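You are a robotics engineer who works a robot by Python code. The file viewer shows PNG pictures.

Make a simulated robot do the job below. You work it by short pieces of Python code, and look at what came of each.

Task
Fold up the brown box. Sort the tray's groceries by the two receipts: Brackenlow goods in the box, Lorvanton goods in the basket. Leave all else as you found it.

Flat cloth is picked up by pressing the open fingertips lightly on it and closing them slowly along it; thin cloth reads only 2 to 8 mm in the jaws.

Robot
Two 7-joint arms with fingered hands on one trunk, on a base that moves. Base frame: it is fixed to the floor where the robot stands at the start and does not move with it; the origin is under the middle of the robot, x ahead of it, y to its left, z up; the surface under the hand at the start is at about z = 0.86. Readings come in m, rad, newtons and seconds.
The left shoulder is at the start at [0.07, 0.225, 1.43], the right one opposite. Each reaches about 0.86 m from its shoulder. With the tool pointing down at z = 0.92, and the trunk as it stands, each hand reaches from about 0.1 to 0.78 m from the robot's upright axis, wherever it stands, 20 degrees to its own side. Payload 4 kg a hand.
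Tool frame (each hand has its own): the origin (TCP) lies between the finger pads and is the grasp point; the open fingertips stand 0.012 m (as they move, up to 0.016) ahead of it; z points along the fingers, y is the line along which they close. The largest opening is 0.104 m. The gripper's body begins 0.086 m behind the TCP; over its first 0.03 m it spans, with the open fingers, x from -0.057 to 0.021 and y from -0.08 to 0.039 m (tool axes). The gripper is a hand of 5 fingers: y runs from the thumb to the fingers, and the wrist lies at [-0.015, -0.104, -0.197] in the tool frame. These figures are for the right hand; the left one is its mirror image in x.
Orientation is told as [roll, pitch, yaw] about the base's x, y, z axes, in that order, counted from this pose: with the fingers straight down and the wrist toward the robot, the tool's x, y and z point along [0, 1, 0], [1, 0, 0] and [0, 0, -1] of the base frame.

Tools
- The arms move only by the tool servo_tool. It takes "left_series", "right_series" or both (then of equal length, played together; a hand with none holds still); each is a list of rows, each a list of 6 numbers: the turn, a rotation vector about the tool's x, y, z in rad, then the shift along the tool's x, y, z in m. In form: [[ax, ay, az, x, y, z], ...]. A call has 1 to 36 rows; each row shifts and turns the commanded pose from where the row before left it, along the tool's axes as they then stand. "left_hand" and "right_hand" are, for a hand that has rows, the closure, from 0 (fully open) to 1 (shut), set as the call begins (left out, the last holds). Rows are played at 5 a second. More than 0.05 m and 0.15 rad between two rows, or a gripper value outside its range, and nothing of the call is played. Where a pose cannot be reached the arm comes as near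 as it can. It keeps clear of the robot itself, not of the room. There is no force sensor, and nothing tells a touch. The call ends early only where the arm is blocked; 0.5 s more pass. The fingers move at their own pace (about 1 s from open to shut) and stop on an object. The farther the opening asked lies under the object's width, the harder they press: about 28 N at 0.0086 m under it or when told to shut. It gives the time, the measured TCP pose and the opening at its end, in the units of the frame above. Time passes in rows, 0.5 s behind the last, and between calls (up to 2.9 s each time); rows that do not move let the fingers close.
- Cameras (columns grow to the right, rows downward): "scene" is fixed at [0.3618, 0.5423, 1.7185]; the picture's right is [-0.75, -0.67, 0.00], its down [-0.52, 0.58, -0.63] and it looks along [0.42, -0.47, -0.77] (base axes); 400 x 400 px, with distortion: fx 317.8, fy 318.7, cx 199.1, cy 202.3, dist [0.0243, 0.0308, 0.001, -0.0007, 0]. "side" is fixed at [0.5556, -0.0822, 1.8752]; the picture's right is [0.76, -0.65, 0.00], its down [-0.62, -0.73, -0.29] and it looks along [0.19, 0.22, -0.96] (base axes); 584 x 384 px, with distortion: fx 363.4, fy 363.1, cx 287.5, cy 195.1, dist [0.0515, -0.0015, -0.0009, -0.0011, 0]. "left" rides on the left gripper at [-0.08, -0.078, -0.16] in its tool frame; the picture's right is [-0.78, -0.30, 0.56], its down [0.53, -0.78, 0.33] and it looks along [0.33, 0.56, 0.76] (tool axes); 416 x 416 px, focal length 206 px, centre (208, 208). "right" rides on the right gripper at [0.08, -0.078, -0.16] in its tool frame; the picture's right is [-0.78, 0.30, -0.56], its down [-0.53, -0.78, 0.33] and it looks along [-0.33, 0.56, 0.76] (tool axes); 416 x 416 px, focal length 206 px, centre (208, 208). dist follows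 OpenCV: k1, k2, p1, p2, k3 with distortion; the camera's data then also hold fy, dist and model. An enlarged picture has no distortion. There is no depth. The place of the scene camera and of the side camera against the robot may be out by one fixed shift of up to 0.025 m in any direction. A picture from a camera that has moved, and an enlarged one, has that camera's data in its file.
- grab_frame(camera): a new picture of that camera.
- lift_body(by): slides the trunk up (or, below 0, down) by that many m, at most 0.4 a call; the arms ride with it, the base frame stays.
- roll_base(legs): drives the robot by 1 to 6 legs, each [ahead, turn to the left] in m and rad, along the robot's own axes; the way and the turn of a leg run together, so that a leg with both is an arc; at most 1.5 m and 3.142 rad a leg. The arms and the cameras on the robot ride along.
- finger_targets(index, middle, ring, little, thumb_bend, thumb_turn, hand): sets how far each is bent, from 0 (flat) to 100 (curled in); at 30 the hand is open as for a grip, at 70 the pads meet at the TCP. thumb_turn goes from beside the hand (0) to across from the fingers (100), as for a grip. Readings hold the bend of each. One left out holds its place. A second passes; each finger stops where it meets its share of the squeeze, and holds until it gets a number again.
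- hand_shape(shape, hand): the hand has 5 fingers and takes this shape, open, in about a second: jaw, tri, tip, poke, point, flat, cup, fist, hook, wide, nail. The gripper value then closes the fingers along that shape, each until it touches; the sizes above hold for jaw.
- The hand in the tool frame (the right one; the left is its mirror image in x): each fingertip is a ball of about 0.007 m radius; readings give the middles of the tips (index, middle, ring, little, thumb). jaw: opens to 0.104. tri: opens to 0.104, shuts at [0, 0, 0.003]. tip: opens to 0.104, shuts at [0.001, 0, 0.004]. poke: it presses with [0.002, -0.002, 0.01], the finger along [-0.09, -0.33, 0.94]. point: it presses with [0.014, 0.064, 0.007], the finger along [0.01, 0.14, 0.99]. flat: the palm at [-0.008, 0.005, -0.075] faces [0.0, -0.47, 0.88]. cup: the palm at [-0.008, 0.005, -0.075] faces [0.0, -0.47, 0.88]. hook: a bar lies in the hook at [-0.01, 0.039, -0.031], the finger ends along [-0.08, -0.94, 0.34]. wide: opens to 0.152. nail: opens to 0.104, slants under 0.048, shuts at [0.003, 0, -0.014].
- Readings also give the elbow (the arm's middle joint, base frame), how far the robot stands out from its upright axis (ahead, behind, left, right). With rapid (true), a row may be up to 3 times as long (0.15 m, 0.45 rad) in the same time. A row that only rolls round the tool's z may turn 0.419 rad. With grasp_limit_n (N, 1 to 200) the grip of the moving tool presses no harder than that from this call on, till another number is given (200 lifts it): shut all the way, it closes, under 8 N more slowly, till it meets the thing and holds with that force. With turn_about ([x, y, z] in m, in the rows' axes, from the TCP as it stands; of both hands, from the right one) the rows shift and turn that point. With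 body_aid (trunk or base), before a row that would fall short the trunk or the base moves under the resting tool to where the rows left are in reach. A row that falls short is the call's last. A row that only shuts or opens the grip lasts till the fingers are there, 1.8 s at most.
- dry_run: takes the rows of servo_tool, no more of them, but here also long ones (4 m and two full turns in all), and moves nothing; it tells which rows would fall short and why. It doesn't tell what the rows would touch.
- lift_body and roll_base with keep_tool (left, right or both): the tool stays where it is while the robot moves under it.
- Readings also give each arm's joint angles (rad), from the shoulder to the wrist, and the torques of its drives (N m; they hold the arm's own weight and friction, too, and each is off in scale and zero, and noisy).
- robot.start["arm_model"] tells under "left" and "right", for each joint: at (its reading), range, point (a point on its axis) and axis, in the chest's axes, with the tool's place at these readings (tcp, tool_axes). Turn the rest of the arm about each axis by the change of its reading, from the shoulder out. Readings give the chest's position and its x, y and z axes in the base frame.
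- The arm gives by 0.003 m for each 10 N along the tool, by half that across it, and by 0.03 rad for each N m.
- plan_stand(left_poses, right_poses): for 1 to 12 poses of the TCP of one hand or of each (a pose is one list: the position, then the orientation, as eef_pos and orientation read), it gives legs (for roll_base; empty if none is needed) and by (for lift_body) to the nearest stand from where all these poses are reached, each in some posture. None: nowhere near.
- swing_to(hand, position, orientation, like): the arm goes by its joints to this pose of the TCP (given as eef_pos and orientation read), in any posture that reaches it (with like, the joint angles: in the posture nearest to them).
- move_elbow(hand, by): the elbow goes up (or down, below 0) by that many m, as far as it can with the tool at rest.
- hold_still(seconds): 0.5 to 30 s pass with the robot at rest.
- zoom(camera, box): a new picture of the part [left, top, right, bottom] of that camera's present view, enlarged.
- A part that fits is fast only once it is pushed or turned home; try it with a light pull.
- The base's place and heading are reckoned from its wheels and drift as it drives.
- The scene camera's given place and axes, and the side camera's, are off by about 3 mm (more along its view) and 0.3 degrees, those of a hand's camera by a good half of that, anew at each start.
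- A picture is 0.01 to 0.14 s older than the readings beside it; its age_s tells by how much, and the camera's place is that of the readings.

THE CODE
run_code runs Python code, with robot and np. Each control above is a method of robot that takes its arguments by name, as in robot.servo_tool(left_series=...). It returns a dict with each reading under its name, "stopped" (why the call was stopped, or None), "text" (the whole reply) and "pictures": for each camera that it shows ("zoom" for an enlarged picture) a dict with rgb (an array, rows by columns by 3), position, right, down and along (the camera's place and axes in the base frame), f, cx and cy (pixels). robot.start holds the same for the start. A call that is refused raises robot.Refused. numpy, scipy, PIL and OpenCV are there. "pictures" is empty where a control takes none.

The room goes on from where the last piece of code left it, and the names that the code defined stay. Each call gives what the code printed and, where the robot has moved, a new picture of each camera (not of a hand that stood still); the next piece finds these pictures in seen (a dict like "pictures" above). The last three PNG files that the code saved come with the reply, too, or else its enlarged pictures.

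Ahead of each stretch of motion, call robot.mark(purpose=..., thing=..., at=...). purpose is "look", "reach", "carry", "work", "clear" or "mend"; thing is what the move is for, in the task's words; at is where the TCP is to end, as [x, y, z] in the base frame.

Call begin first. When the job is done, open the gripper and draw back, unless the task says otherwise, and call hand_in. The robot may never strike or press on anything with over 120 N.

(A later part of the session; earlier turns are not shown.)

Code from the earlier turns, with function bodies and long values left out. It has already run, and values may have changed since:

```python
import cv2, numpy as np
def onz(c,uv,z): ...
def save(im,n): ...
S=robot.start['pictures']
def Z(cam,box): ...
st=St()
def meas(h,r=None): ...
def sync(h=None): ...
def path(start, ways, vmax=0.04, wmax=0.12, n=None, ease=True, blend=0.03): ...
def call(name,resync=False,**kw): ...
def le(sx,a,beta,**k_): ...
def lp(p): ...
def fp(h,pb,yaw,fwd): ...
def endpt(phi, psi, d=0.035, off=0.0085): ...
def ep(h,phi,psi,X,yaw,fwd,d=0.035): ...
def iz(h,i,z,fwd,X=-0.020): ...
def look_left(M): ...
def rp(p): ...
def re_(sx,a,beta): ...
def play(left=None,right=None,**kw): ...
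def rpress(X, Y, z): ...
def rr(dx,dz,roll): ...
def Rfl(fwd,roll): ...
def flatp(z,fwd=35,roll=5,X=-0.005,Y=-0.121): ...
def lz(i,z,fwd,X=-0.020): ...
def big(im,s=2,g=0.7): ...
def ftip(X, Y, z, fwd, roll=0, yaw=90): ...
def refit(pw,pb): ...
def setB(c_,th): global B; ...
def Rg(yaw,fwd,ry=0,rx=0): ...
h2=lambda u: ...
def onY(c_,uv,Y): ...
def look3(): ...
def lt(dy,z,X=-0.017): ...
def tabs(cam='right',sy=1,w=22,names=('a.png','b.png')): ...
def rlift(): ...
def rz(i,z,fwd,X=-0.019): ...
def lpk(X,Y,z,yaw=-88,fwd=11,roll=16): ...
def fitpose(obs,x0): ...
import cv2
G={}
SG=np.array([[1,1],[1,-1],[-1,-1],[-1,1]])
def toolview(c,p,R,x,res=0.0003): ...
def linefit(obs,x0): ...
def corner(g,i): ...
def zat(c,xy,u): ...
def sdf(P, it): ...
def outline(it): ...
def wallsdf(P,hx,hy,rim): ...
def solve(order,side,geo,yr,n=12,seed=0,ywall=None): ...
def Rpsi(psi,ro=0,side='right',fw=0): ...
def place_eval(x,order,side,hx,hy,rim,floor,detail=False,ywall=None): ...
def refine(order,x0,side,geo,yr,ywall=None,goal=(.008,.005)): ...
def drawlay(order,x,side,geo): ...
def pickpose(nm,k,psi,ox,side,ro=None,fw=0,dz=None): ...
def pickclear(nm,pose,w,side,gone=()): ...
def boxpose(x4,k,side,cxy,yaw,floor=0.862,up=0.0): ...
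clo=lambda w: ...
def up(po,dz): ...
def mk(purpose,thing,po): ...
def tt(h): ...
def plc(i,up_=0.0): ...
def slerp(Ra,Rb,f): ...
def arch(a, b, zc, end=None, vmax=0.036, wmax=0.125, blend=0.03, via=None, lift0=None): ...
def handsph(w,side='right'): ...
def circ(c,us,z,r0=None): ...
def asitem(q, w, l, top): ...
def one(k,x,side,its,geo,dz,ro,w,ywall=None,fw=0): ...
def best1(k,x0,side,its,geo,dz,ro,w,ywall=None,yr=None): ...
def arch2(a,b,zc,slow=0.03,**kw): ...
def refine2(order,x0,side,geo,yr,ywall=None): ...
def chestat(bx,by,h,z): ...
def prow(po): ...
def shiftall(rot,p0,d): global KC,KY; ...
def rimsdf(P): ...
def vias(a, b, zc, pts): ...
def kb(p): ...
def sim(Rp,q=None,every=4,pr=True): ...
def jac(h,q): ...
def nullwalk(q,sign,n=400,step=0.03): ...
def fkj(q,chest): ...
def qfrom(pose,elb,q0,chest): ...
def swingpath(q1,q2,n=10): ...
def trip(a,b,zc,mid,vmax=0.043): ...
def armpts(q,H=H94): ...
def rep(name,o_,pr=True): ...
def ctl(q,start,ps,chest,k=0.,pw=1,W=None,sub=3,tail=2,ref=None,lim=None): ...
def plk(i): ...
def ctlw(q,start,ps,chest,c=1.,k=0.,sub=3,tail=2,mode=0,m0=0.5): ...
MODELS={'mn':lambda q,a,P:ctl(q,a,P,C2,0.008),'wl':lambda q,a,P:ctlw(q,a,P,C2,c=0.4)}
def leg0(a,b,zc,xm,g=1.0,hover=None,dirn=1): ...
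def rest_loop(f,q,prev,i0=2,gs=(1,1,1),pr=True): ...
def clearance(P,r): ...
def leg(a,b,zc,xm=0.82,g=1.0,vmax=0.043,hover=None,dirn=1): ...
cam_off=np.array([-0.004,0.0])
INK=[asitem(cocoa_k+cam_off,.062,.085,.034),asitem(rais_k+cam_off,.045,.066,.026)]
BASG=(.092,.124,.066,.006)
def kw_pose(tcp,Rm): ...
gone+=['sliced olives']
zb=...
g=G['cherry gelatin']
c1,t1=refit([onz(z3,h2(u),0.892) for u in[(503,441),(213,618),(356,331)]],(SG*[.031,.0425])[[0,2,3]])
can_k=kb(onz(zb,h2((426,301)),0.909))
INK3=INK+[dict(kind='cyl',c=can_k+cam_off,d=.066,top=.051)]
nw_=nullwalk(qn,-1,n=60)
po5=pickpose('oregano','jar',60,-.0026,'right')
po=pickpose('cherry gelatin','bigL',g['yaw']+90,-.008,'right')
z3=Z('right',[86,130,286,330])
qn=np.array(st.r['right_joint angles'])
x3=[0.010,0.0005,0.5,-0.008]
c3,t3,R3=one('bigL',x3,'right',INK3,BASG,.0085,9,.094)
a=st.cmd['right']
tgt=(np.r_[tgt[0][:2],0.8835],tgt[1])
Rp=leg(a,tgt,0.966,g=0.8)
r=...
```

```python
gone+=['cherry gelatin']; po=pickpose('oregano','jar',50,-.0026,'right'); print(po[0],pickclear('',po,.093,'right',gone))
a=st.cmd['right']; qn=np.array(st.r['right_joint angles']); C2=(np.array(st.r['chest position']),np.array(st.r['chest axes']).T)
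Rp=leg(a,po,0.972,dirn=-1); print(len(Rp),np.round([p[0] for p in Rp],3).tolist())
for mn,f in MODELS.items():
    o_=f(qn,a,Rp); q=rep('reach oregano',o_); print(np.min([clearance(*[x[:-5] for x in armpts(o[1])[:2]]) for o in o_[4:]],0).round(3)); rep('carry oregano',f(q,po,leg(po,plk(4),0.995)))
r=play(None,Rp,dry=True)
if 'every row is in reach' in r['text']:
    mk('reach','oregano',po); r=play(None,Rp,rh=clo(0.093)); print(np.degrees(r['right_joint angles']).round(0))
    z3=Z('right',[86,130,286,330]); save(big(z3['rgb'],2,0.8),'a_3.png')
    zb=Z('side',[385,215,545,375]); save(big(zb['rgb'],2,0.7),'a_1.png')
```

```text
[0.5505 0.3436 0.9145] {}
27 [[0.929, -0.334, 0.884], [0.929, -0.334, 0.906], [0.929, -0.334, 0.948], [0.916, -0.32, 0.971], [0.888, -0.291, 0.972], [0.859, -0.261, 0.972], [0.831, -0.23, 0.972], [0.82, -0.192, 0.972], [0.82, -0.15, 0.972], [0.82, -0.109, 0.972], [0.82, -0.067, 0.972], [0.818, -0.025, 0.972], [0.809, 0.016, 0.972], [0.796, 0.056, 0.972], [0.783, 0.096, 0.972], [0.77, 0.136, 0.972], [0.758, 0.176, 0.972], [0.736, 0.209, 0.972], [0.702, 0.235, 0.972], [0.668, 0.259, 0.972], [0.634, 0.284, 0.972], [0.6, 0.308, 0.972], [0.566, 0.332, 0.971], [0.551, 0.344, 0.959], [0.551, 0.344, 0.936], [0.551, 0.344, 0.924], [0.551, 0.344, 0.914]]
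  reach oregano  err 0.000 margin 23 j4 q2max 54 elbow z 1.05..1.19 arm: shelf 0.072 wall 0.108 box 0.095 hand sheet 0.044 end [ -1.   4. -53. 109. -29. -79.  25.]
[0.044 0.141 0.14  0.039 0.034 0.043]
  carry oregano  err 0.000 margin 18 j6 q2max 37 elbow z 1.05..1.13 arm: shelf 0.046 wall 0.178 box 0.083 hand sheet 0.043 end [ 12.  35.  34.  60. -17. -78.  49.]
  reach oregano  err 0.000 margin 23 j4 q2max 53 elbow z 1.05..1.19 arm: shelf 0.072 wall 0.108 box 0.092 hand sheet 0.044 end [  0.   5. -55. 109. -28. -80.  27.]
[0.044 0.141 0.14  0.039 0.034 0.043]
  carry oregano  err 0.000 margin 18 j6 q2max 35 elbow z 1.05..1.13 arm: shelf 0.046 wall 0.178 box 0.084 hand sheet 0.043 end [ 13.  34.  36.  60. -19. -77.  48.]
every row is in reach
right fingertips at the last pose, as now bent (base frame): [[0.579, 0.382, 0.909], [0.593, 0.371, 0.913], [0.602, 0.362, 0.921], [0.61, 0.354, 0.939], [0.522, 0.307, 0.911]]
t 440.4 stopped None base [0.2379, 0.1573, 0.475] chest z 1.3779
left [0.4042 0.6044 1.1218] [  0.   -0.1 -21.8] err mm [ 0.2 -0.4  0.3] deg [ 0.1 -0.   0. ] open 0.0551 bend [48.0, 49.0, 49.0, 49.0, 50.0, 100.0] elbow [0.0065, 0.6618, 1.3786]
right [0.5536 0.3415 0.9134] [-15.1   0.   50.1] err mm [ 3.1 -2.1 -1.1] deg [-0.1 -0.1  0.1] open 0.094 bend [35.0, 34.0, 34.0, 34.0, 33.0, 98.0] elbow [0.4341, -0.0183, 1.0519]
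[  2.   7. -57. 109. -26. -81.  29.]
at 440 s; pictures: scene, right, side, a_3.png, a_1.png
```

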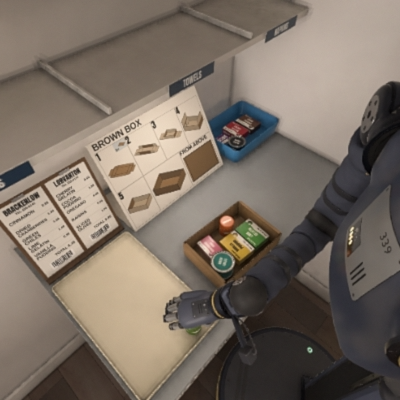

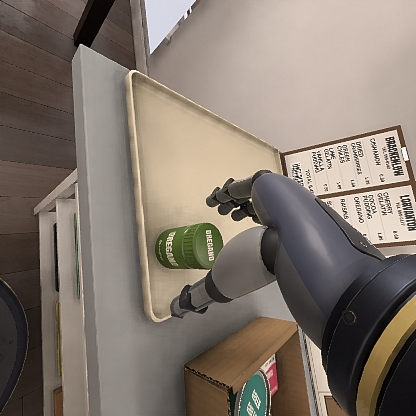

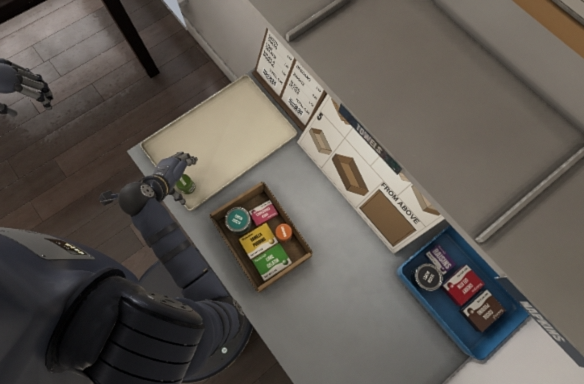

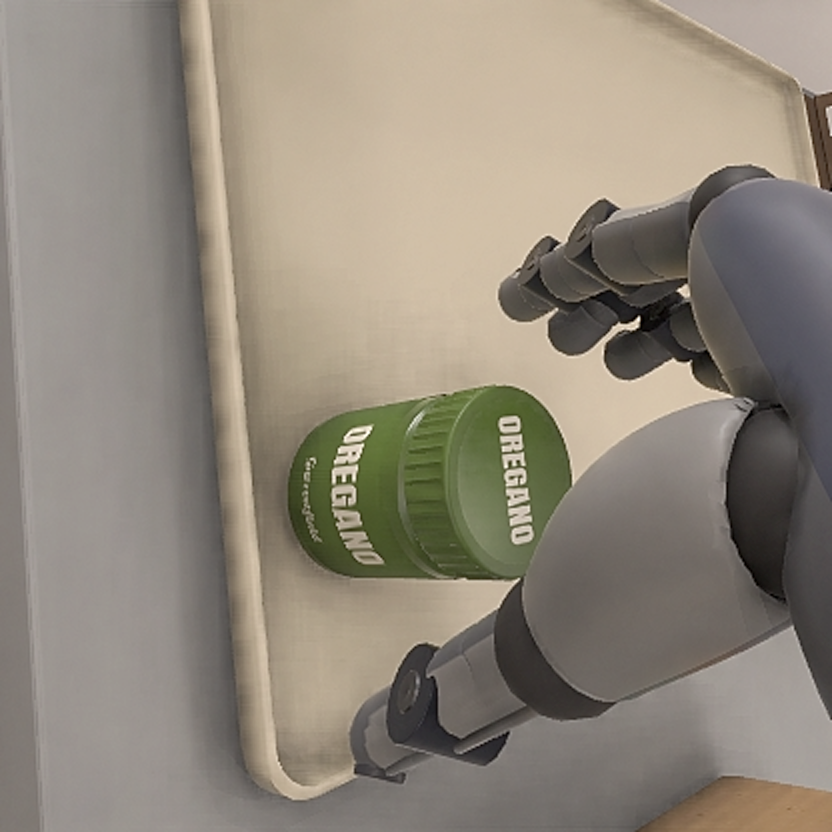

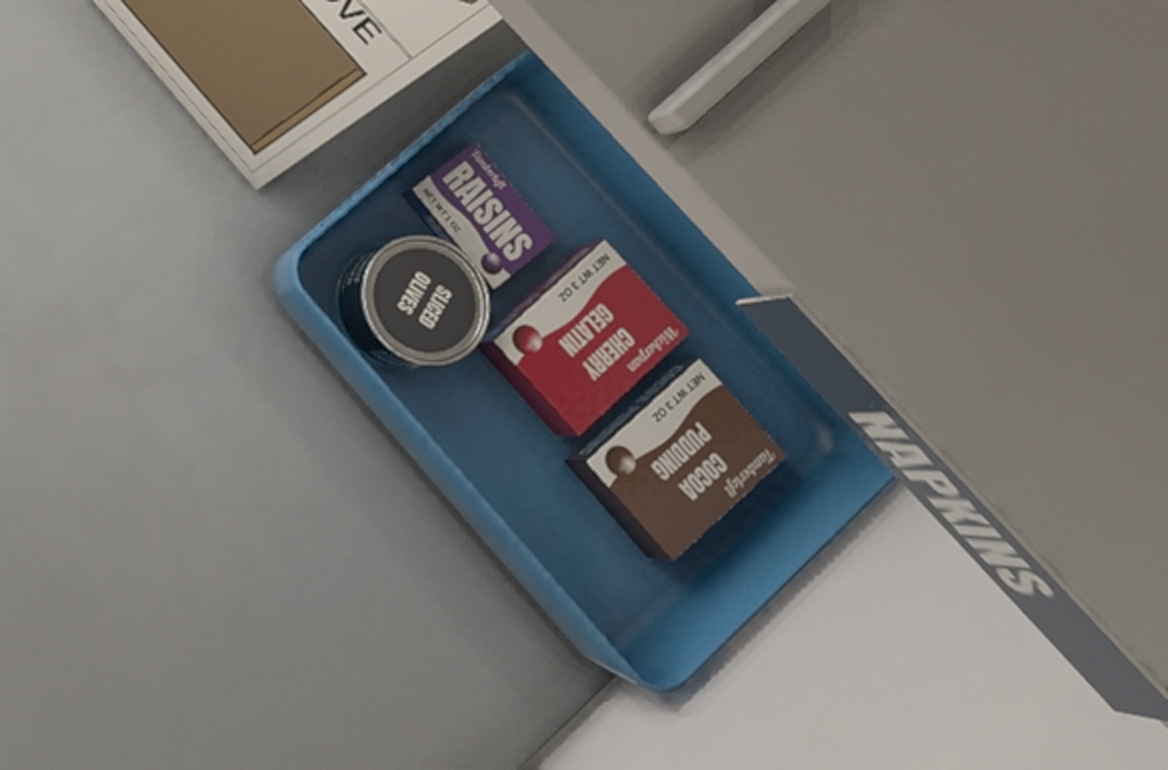

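```python
cc_=circ(z3,[(503,386),(548,410),(571,470),(463,415),(446,470),(462,535),(505,574)],0.9215); p,R=meas('right'); print(cc_.round(4),((np.r_[cc_[:2],p[2]]-p)@Rpsi(50)).round(4))
cher_k=np.array([kb(onz(zb,h2(u),0.893)) for u in[(495,338),(606,240),(690,336),(579,436)]]); print(cher_k.round(4))
INK4=INK3+[asitem(cher_k+cam_off,.062,.085,.034)]
x4,t4,R4=best1('jar',[-0.06,-0.02,-55,-0.001],'right',INK4,BASG,.008,15,.058,yr=(-58,-30)); tgt=kw_pose(t4,R4); print(tgt[0])
sync('right'); a=st.cmd['right']; qn=np.array(st.r['right_joint angles'])
Rp=leg(a,tgt,0.993,xm=0.805,hover=0.984,vmax=0.04); print(len(Rp),np.round([p[0] for p in Rp],3).tolist())
for mn,f in MODELS.items(): q=rep('carry oregano',f(qn,a,Rp))
r=play(None,Rp,dry=True)
if 'every row is in reach' in r['text'] and np.linalg.norm(cc_[:2]-p[:2])<0.005:
    mk('carry','oregano',tgt); r=play(None,Rp,rh=clo(0.029),grasp_limit_n=14); print(tt('right'),np.degrees(r['right_joint angles']).round(0))
    z4=Z('right',[66,120,286,340]); save(big(z4['rgb'],2,0.8),'a_3.png')
```

```text
[0.5556 0.3437 0.0205] [-0.0001  0.0029  0.    ]
[[-0.0215  0.0325]
 [ 0.0626  0.0317]
 [ 0.0607 -0.0312]
 [-0.0228 -0.0301]]
jar [ -0.0565  -0.017  -57.9811  -0.001 ] [ 8.6 14.5  9.1 12.5 76.8 63.8 24.2 35.6 15.5  8.5]
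[ 0.8629 -0.3566  0.9145]
26 [[0.554, 0.342, 0.913], [0.554, 0.341, 0.934], [0.554, 0.341, 0.971], [0.568, 0.33, 0.992], [0.597, 0.308, 0.993], [0.627, 0.284, 0.993], [0.657, 0.261, 0.993], [0.687, 0.238, 0.993], [0.716, 0.214, 0.993], [0.738, 0.185, 0.993], [0.751, 0.15, 0.993], [0.763, 0.113, 0.993], [0.774, 0.077, 0.993], [0.786, 0.041, 0.993], [0.797, 0.005, 0.993], [0.804, -0.032, 0.993], [0.805, -0.07, 0.993], [0.805, -0.109, 0.993], [0.805, -0.147, 0.993], [0.805, -0.185, 0.993], [0.809, -0.222, 0.993], [0.821, -0.257, 0.993], [0.836, -0.292, 0.993], [0.851, -0.327, 0.993], [0.861, -0.352, 0.991], [0.863, -0.357, 0.984]]
  carry oregano  err 0.000 margin 18 j6 q2max 42 elbow z 1.05..1.14 arm: shelf 0.049 wall 0.176 box 0.085 hand sheet 0.065 end [  5.  42.  31.  73.  -5. -86.  45.]
  carry oregano  err 0.000 margin 19 j6 q2max 39 elbow z 1.05..1.13 arm: shelf 0.049 wall 0.176 box 0.086 hand sheet 0.065 end [  7.  39.  34.  73.  -9. -86.  42.]
every row is in reach
right fingertips at the last pose, as now bent (base frame): [[0.891, -0.4, 0.982], [0.876, -0.408, 0.986], [0.863, -0.417, 0.995], [0.856, -0.421, 1.015], [0.833, -0.31, 0.984]]
t 447.4 stopped None base [0.2379, 0.1573, 0.475] chest z 1.3782
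left [0.4042 0.6044 1.1218] [  0.   -0.1 -21.8] err mm [ 0.2 -0.4  0.3] deg [ 0.1 -0.   0. ] open 0.0551 bend [48.0, 49.0, 49.0, 49.0, 50.0, 100.0] elbow [0.0055, 0.6593, 1.3789]
right [ 0.8596 -0.3557  0.9859] [-14.9  -0.2 -60.3] err mm [-3.3  0.9  1.9] deg [-0.1 -0.2 -0.1] open 0.0317 bend [58.0, 59.0, 64.0, 65.0, 55.0, 100.0] elbow [0.5347, -0.1957, 1.1402]
[[ 0.0058  0.0222  0.0039]
 [-0.0112  0.021   0.0034]
 [-0.0263  0.0156  0.    ]
 [-0.0415  0.0173 -0.0116]
 [ 0.0003 -0.0292  0.0033]] [  4.  41.  32.  74.  -5. -87.  45.]
at 447 s; pictures: scene, right, side, a_3.png
```

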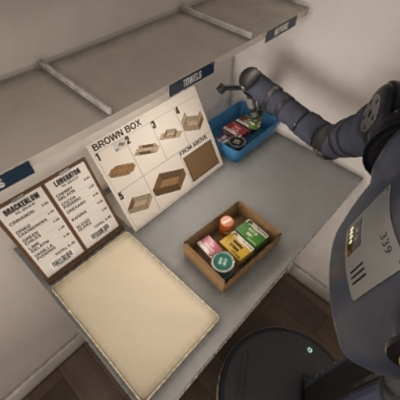

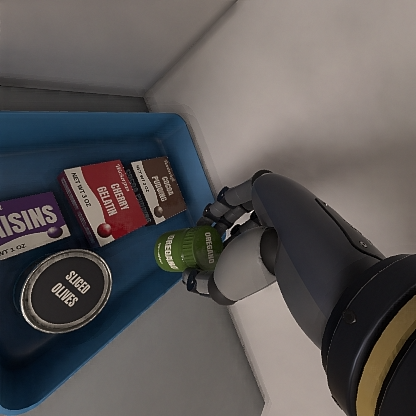

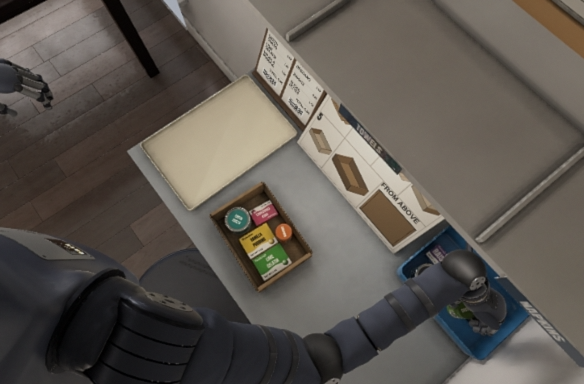

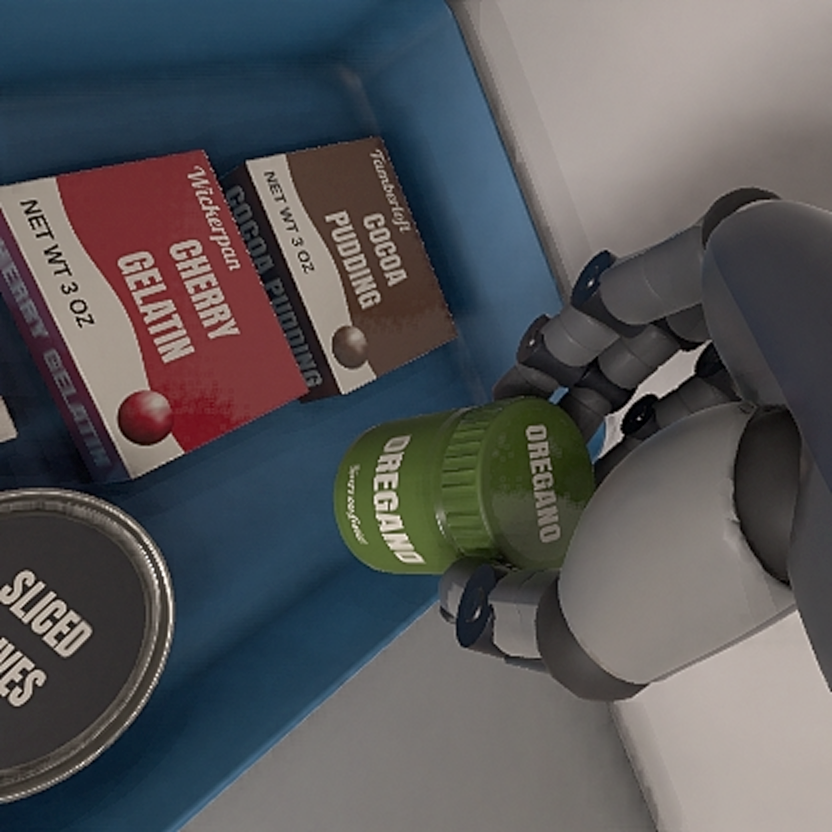

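```python
p,R=meas('right')
cc_=circ(z4,[(528,396),(572,420),(594,478),(492,422),(477,475),(492,535),(535,571)],p[2]+0.008); jk=kb(cc_[:2])
cb=circ(z4,[(385,421),(348,447),(333,495),(345,542),(385,572)],p[2]-0.046); print('lid',jk.round(4),cc_[2].round(4),'foot',kb(cb[:2]).round(4),cb[2].round(4))
print('cherry',[kb(onz(z4,h2(u),0.893)).round(4) for u in[(131,479),(309,391)]],'cocoa',[kb(onz(z4,h2(u),0.893)).round(4) for u in[(342,394),(457,338)]],'rim',[kb(onz(z4,h2(u),0.925)).round(4) for u in[(200,806),(430,612)]])
sync('right'); a=st.cmd['right']; d=np.array([-0.0575,-0.017])-jk; print(d)
tgt=(np.r_[a[0][:2]+np.clip(d,-.006,.006),0.9138],tgt[1])
Rp=path(a,[up(tgt,0.055),tgt],vmax=0.016,blend=0.012)
if np.abs(d).max()<0.008 and np.linalg.norm(jk-kb(cb[:2]))<0.006:
    mk('carry','oregano',tgt); r=play(None,Rp)
    z4=Z('right',[66,120,286,340]); save(big(z4['rgb'],2,0.8),'a_3.png')
    zb2=Z('scene',[195,80,305,190]); save(big(zb2['rgb'],2,0.8),'a_2.png')
```

```text
lid [-0.0593 -0.015 ] 0.0206 foot [-0.0592 -0.0142] 0.0211
cherry [array([-0.027 ,  0.0303]), array([-0.0272, -0.0313])] cocoa [array([-0.0333, -0.0426]), array([-0.0349, -0.1031])] rim [array([-0.0987,  0.0594]), array([-0.1013, -0.0185])]
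[ 0.0018 -0.002 ]
t 449.3 stopped None base [0.2379, 0.1573, 0.475] chest z 1.3782
left [0.4043 0.6043 1.1218] [  0.   -0.1 -21.8] err mm [ 0.3 -0.5  0.3] deg [ 0.1 -0.   0. ] open 0.0551 bend [48.0, 49.0, 49.0, 49.0, 50.0, 100.0] elbow [0.0055, 0.6593, 1.3789]
right [ 0.863  -0.358   0.9156] [-15.    0.2 -60.3] err mm [ 1.6 -0.3  1.8] deg [ 0.1  0.1 -0.1] open 0.0308 bend [58.0, 60.0, 64.0, 65.0, 55.0, 100.0] elbow [0.5397, -0.181, 1.1331]
at 449 s; pictures: scene, right, side, a_3.png, a_2.png
```

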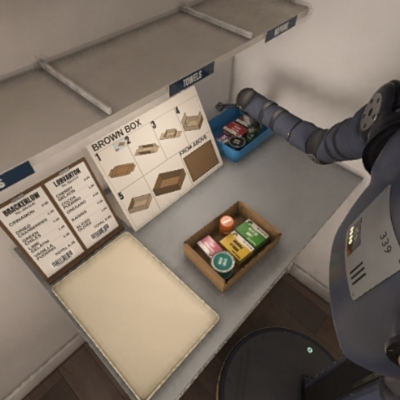

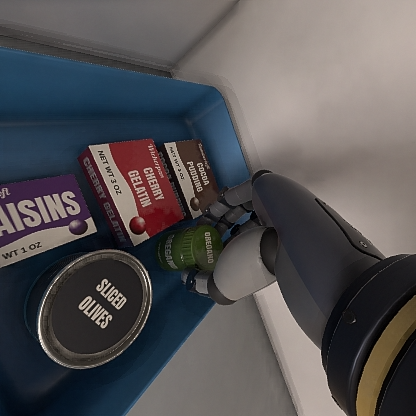

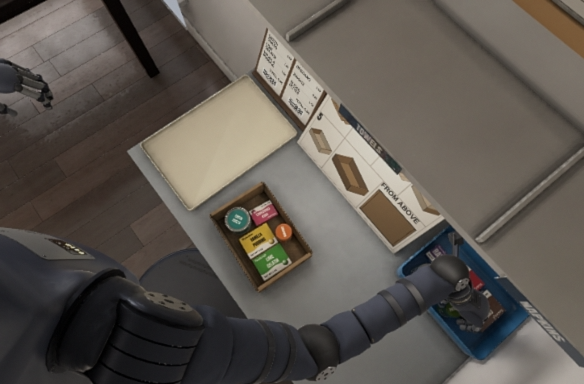

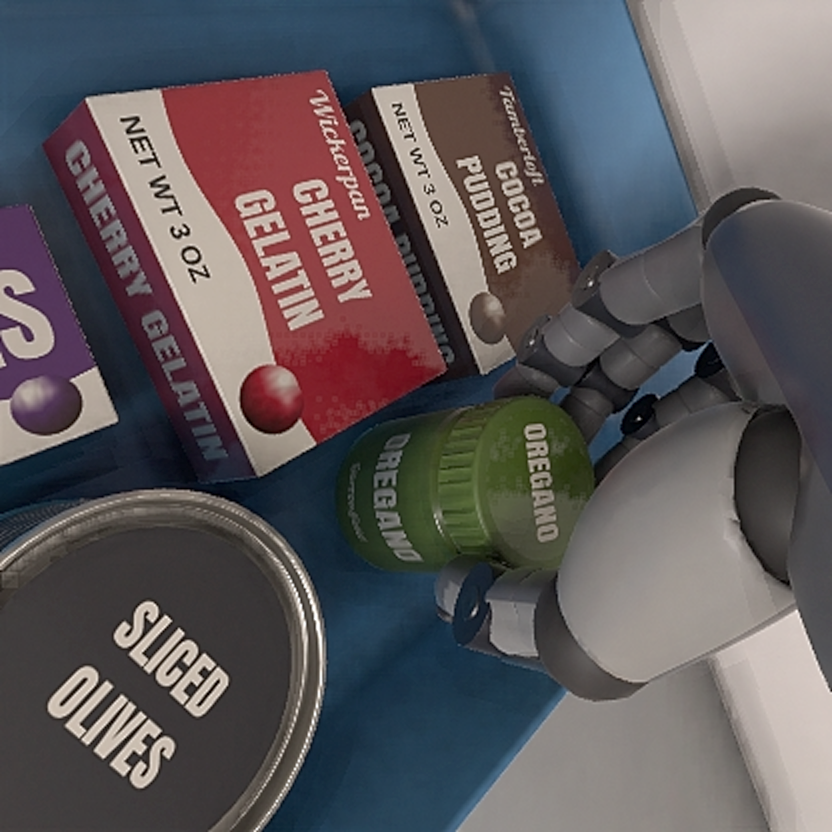

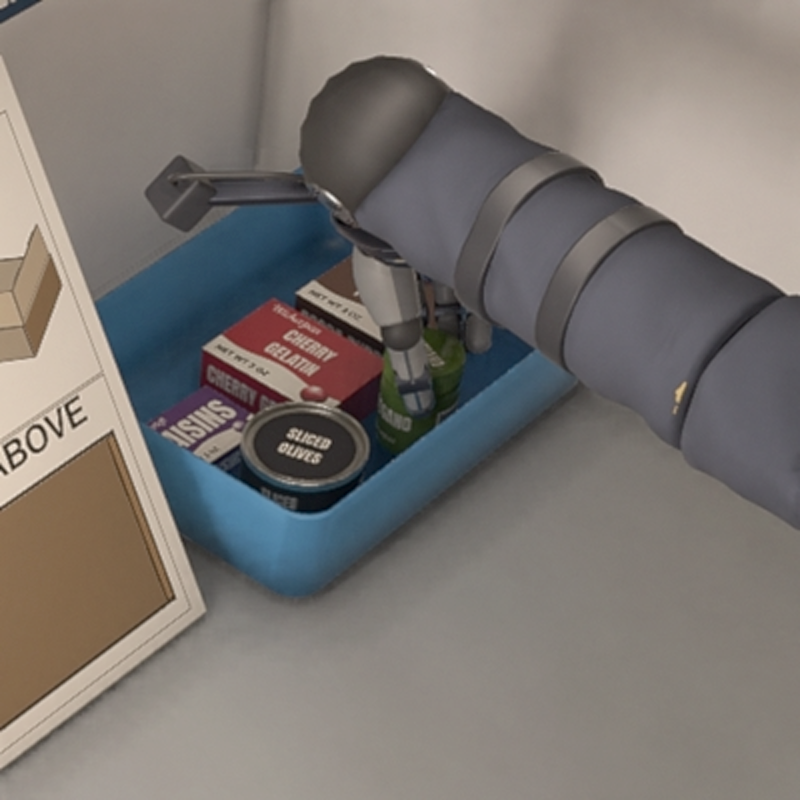

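```python
a=st.cmd['right']; qn=np.array(st.r['right_joint angles'])
U=(np.r_[a[0][:2],0.975],a[1]); E_=(np.array([0.70,-0.22,1.05]),Rpsi(-25,3))
Pa=[a]+path(a,[U],vmax=0.022); Pb=path(U,[(np.array([0.81,-0.31,1.0]),slerp(U[1],E_[1],0.3)),E_],vmax=0.035)
for mn,f in MODELS.items(): rep('draw back',f(qn,a,Pa+Pb))
r=play(None,Pa+Pb,dry=True)
if 'every row is in reach' in r['text']:
    mk('clear','oregano',E_)
    r=play(None,Pa,rh=clo(0.066),quiet=True)
    r=play([st.cmd['left']],Pb,rh=0.0,lh=0.0)
    zb=Z('side',[385,215,545,375]); save(big(zb['rgb'],2,0.7),'a_1.png')
    z2=Z('scene',[170,190,300,300]); zb2=Z('scene',[195,80,305,190]); save(np.hstack([big(z2['rgb'],2,0.7),big(zb2['rgb'],2,0.8)]),'a_2.png')
    z1=Z('side',[190,165,340,300]); save(big(z1['rgb'],2,0.7),'a_3.png')
```

```text
draw back      err 0.000 margin 11 j4 q2max 41 elbow z 1.10..1.14 arm: shelf 0.058 wall 0.175 box 0.201 hand sheet 0.043 end [-31.  19.  54. 133.  22. -87.  23.]
  draw back      err 0.000 margin 11 j4 q2max 41 elbow z 1.10..1.14 arm: shelf 0.058 wall 0.175 box 0.201 hand sheet 0.043 end [-29.  17.  55. 133.  22. -88.  21.]
every row is in reach
right fingertips at the last pose, as now bent (base frame): [[0.723, -0.225, 1.047], [0.715, -0.24, 1.048], [0.703, -0.251, 1.053], [0.699, -0.265, 1.066], [0.674, -0.209, 1.049]]
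t 454.2 stopped None base [0.2379, 0.1573, 0.475] chest z 1.3782
left [0.4043 0.6043 1.1219] [  0.   -0.1 -21.8] err mm [ 0.3 -0.5  0.4] deg [ 0.1 -0.   0. ] open 0.103 bend [31.0, 30.0, 30.0, 31.0, 30.0, 97.0] elbow [0.0055, 0.6593, 1.3789]
right [ 0.7004 -0.2191  1.0529] [ -2.9   0.1 -25.1] err mm [0.4 0.9 2.9] deg [ 0.1  0.  -0.1] open 0.0973 bend [30.0, 30.0, 30.0, 32.0, 35.0, 97.0] elbow [0.3272, -0.1871, 1.1099]
at 458 s; pictures: scene, right, left, side, a_1.png, a_2.png, a_3.png
```

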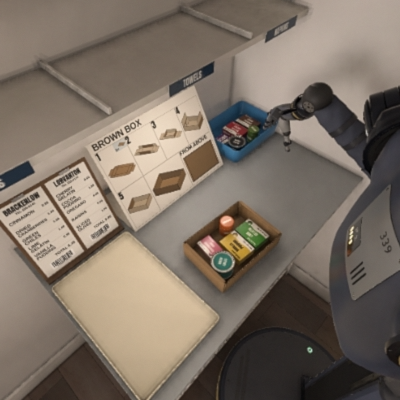

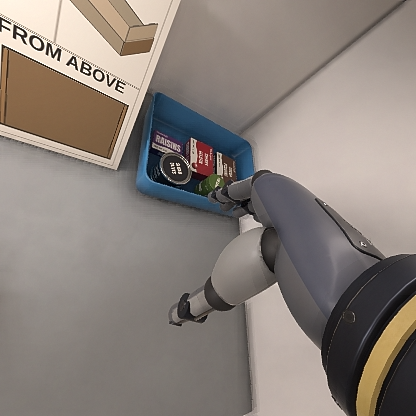

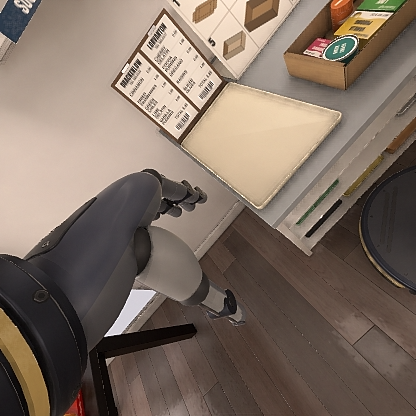

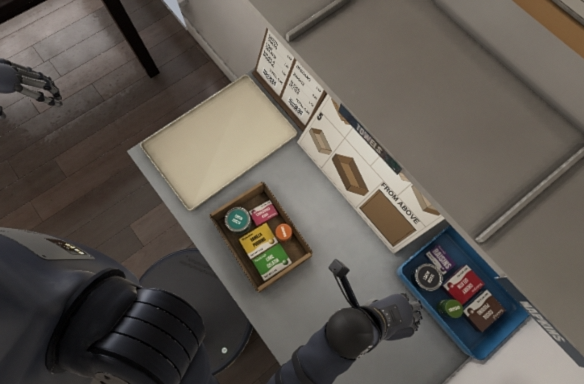

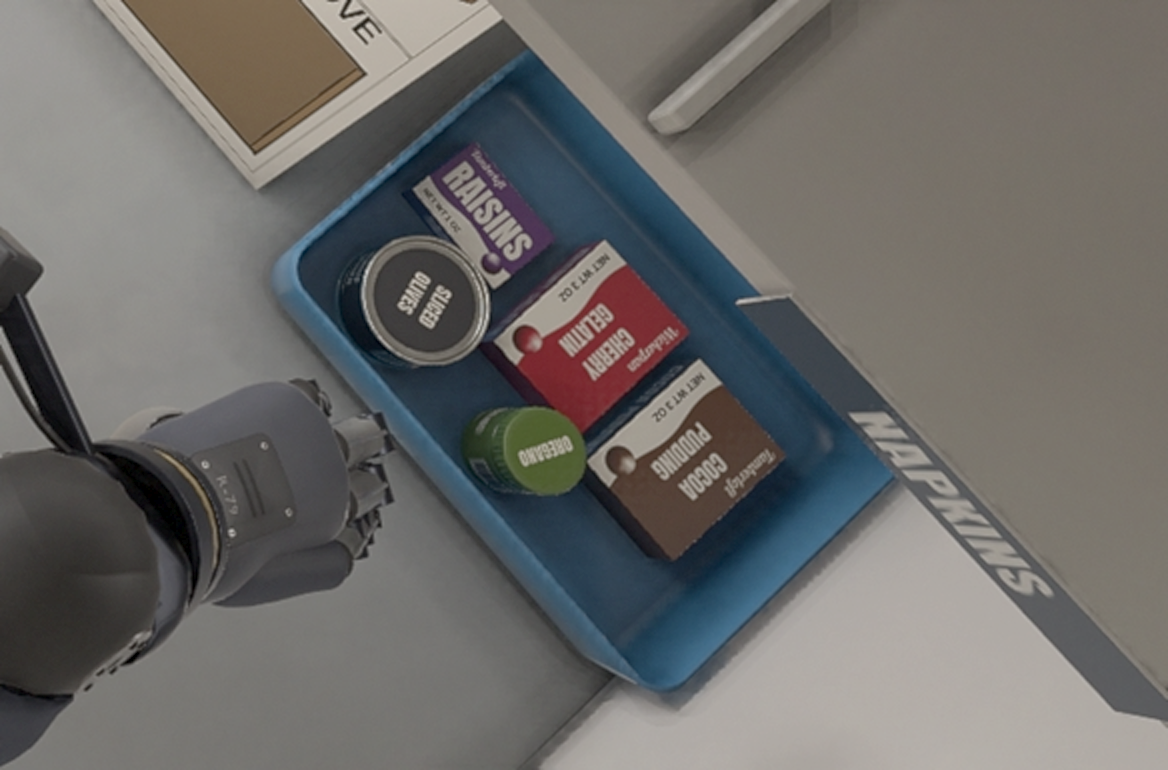

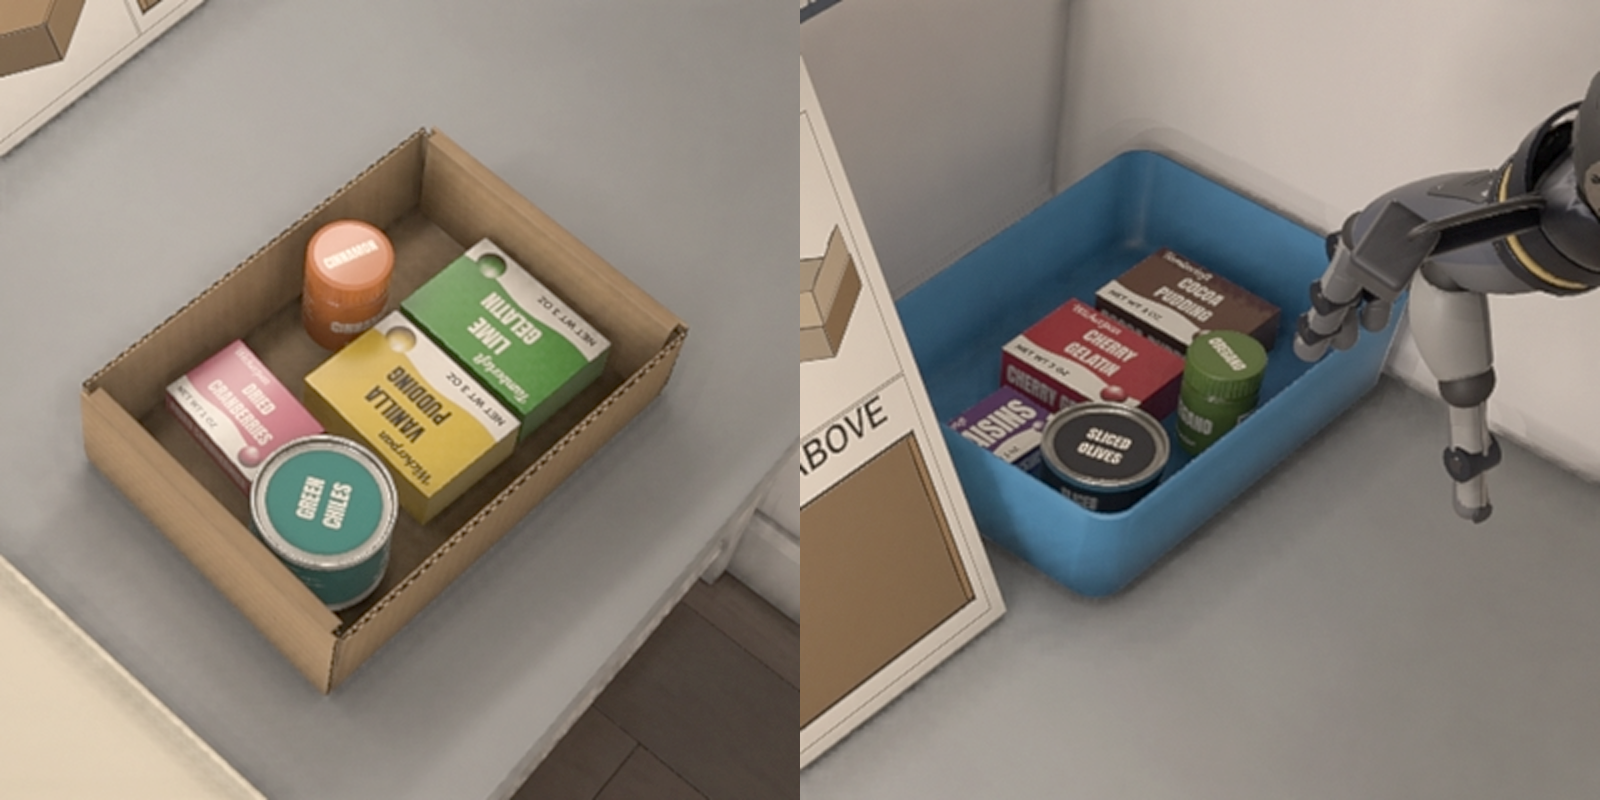

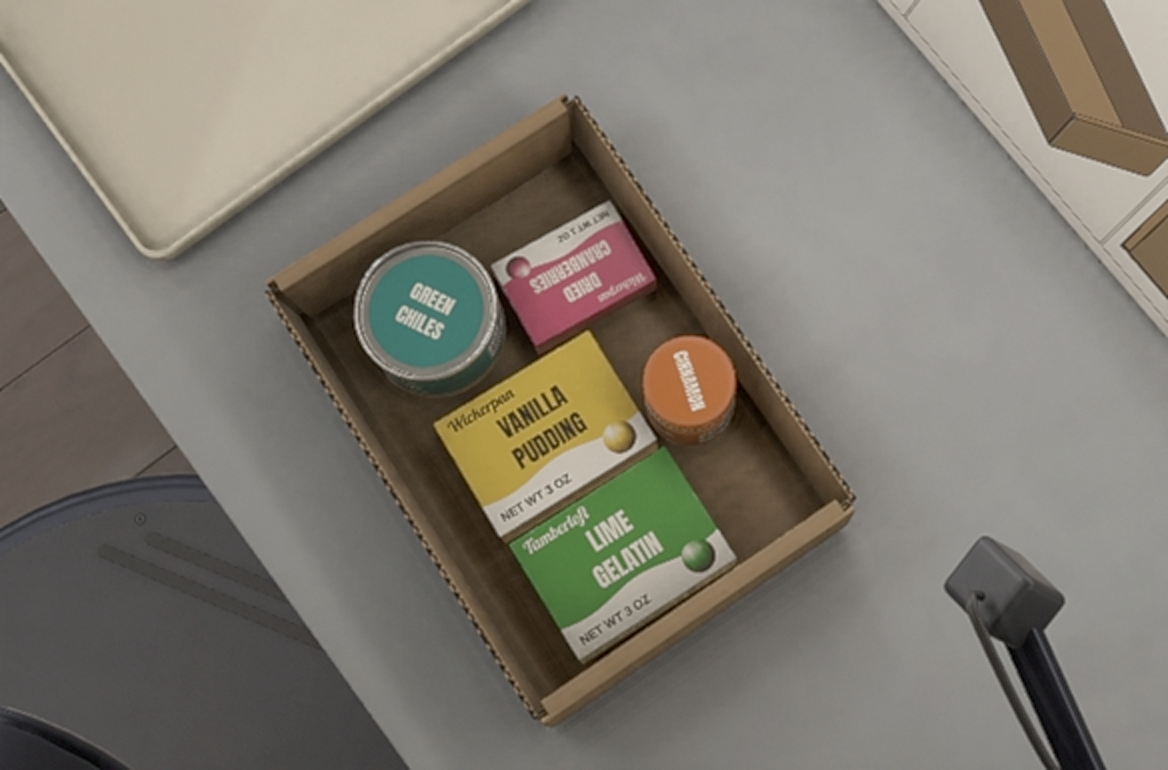

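```python
rows=[]
for cam in('side','scene'):
    n_=robot.grab_frame(camera=cam)['pictures'][cam]['rgb']; s_=S[cam]['rgb']
    g0=cv2.cvtColor(s_,cv2.COLOR_RGB2GRAY); g1=cv2.cvtColor(n_,cv2.COLOR_RGB2GRAY)
    save(big(np.dstack([g0,g1,g1]),2,0.8),'cmp_%s.png'%cam)
```

```text
at 461 s; pictures: cmp_side.png, cmp_scene.png
```

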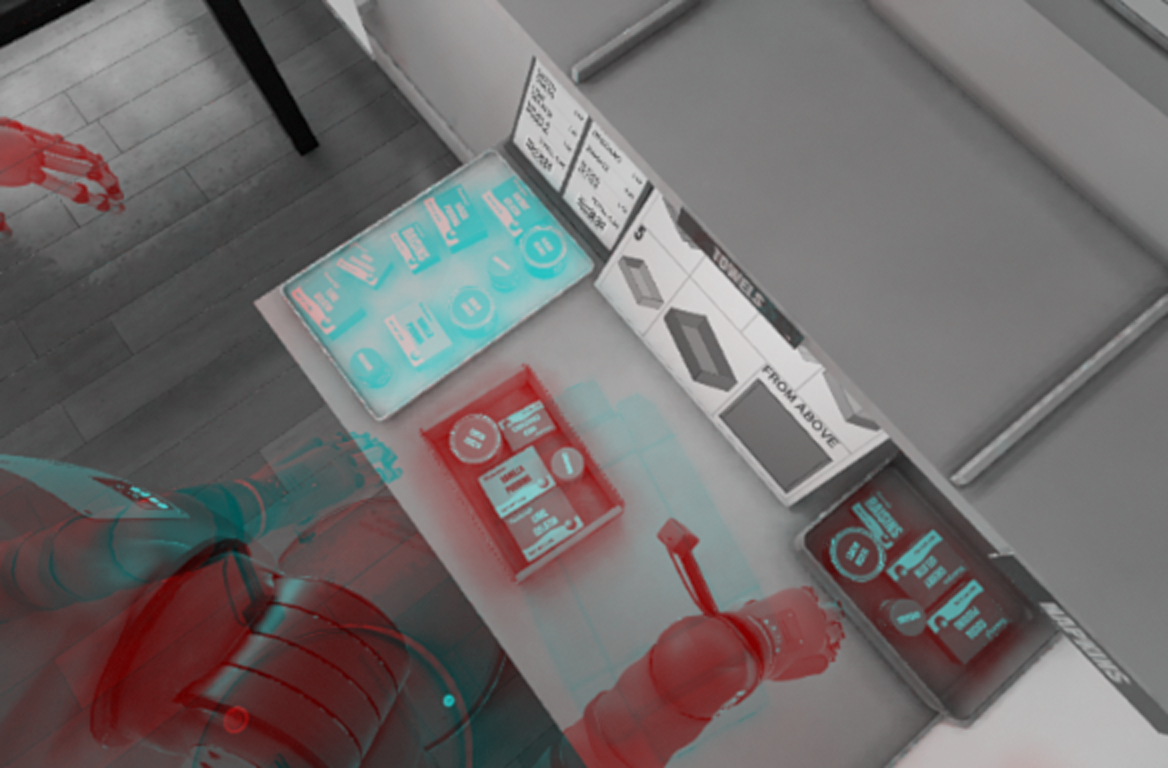

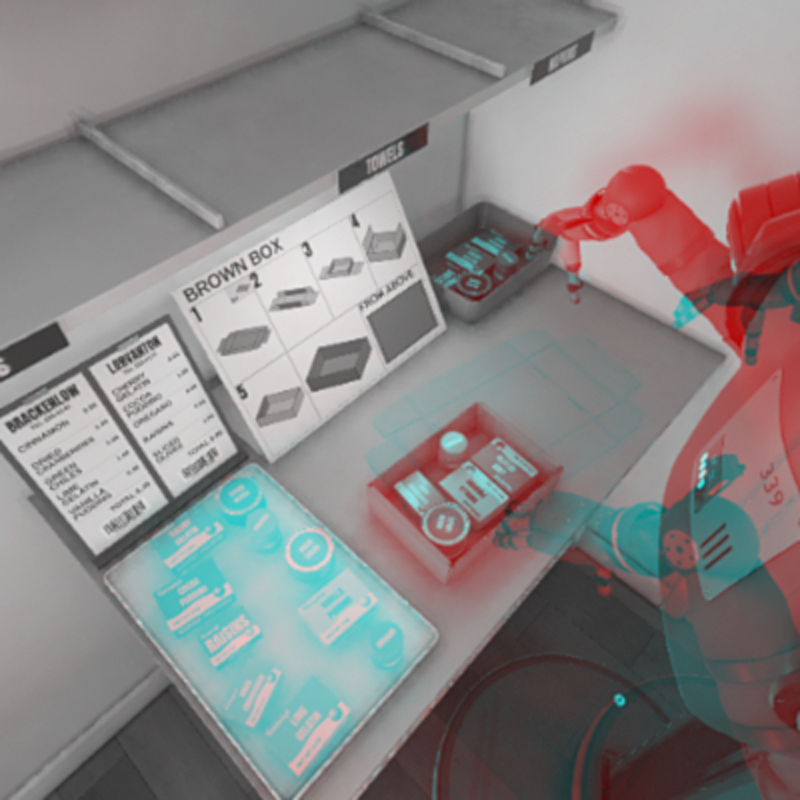

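Request:
hand_in()

```text
Handed in.
```

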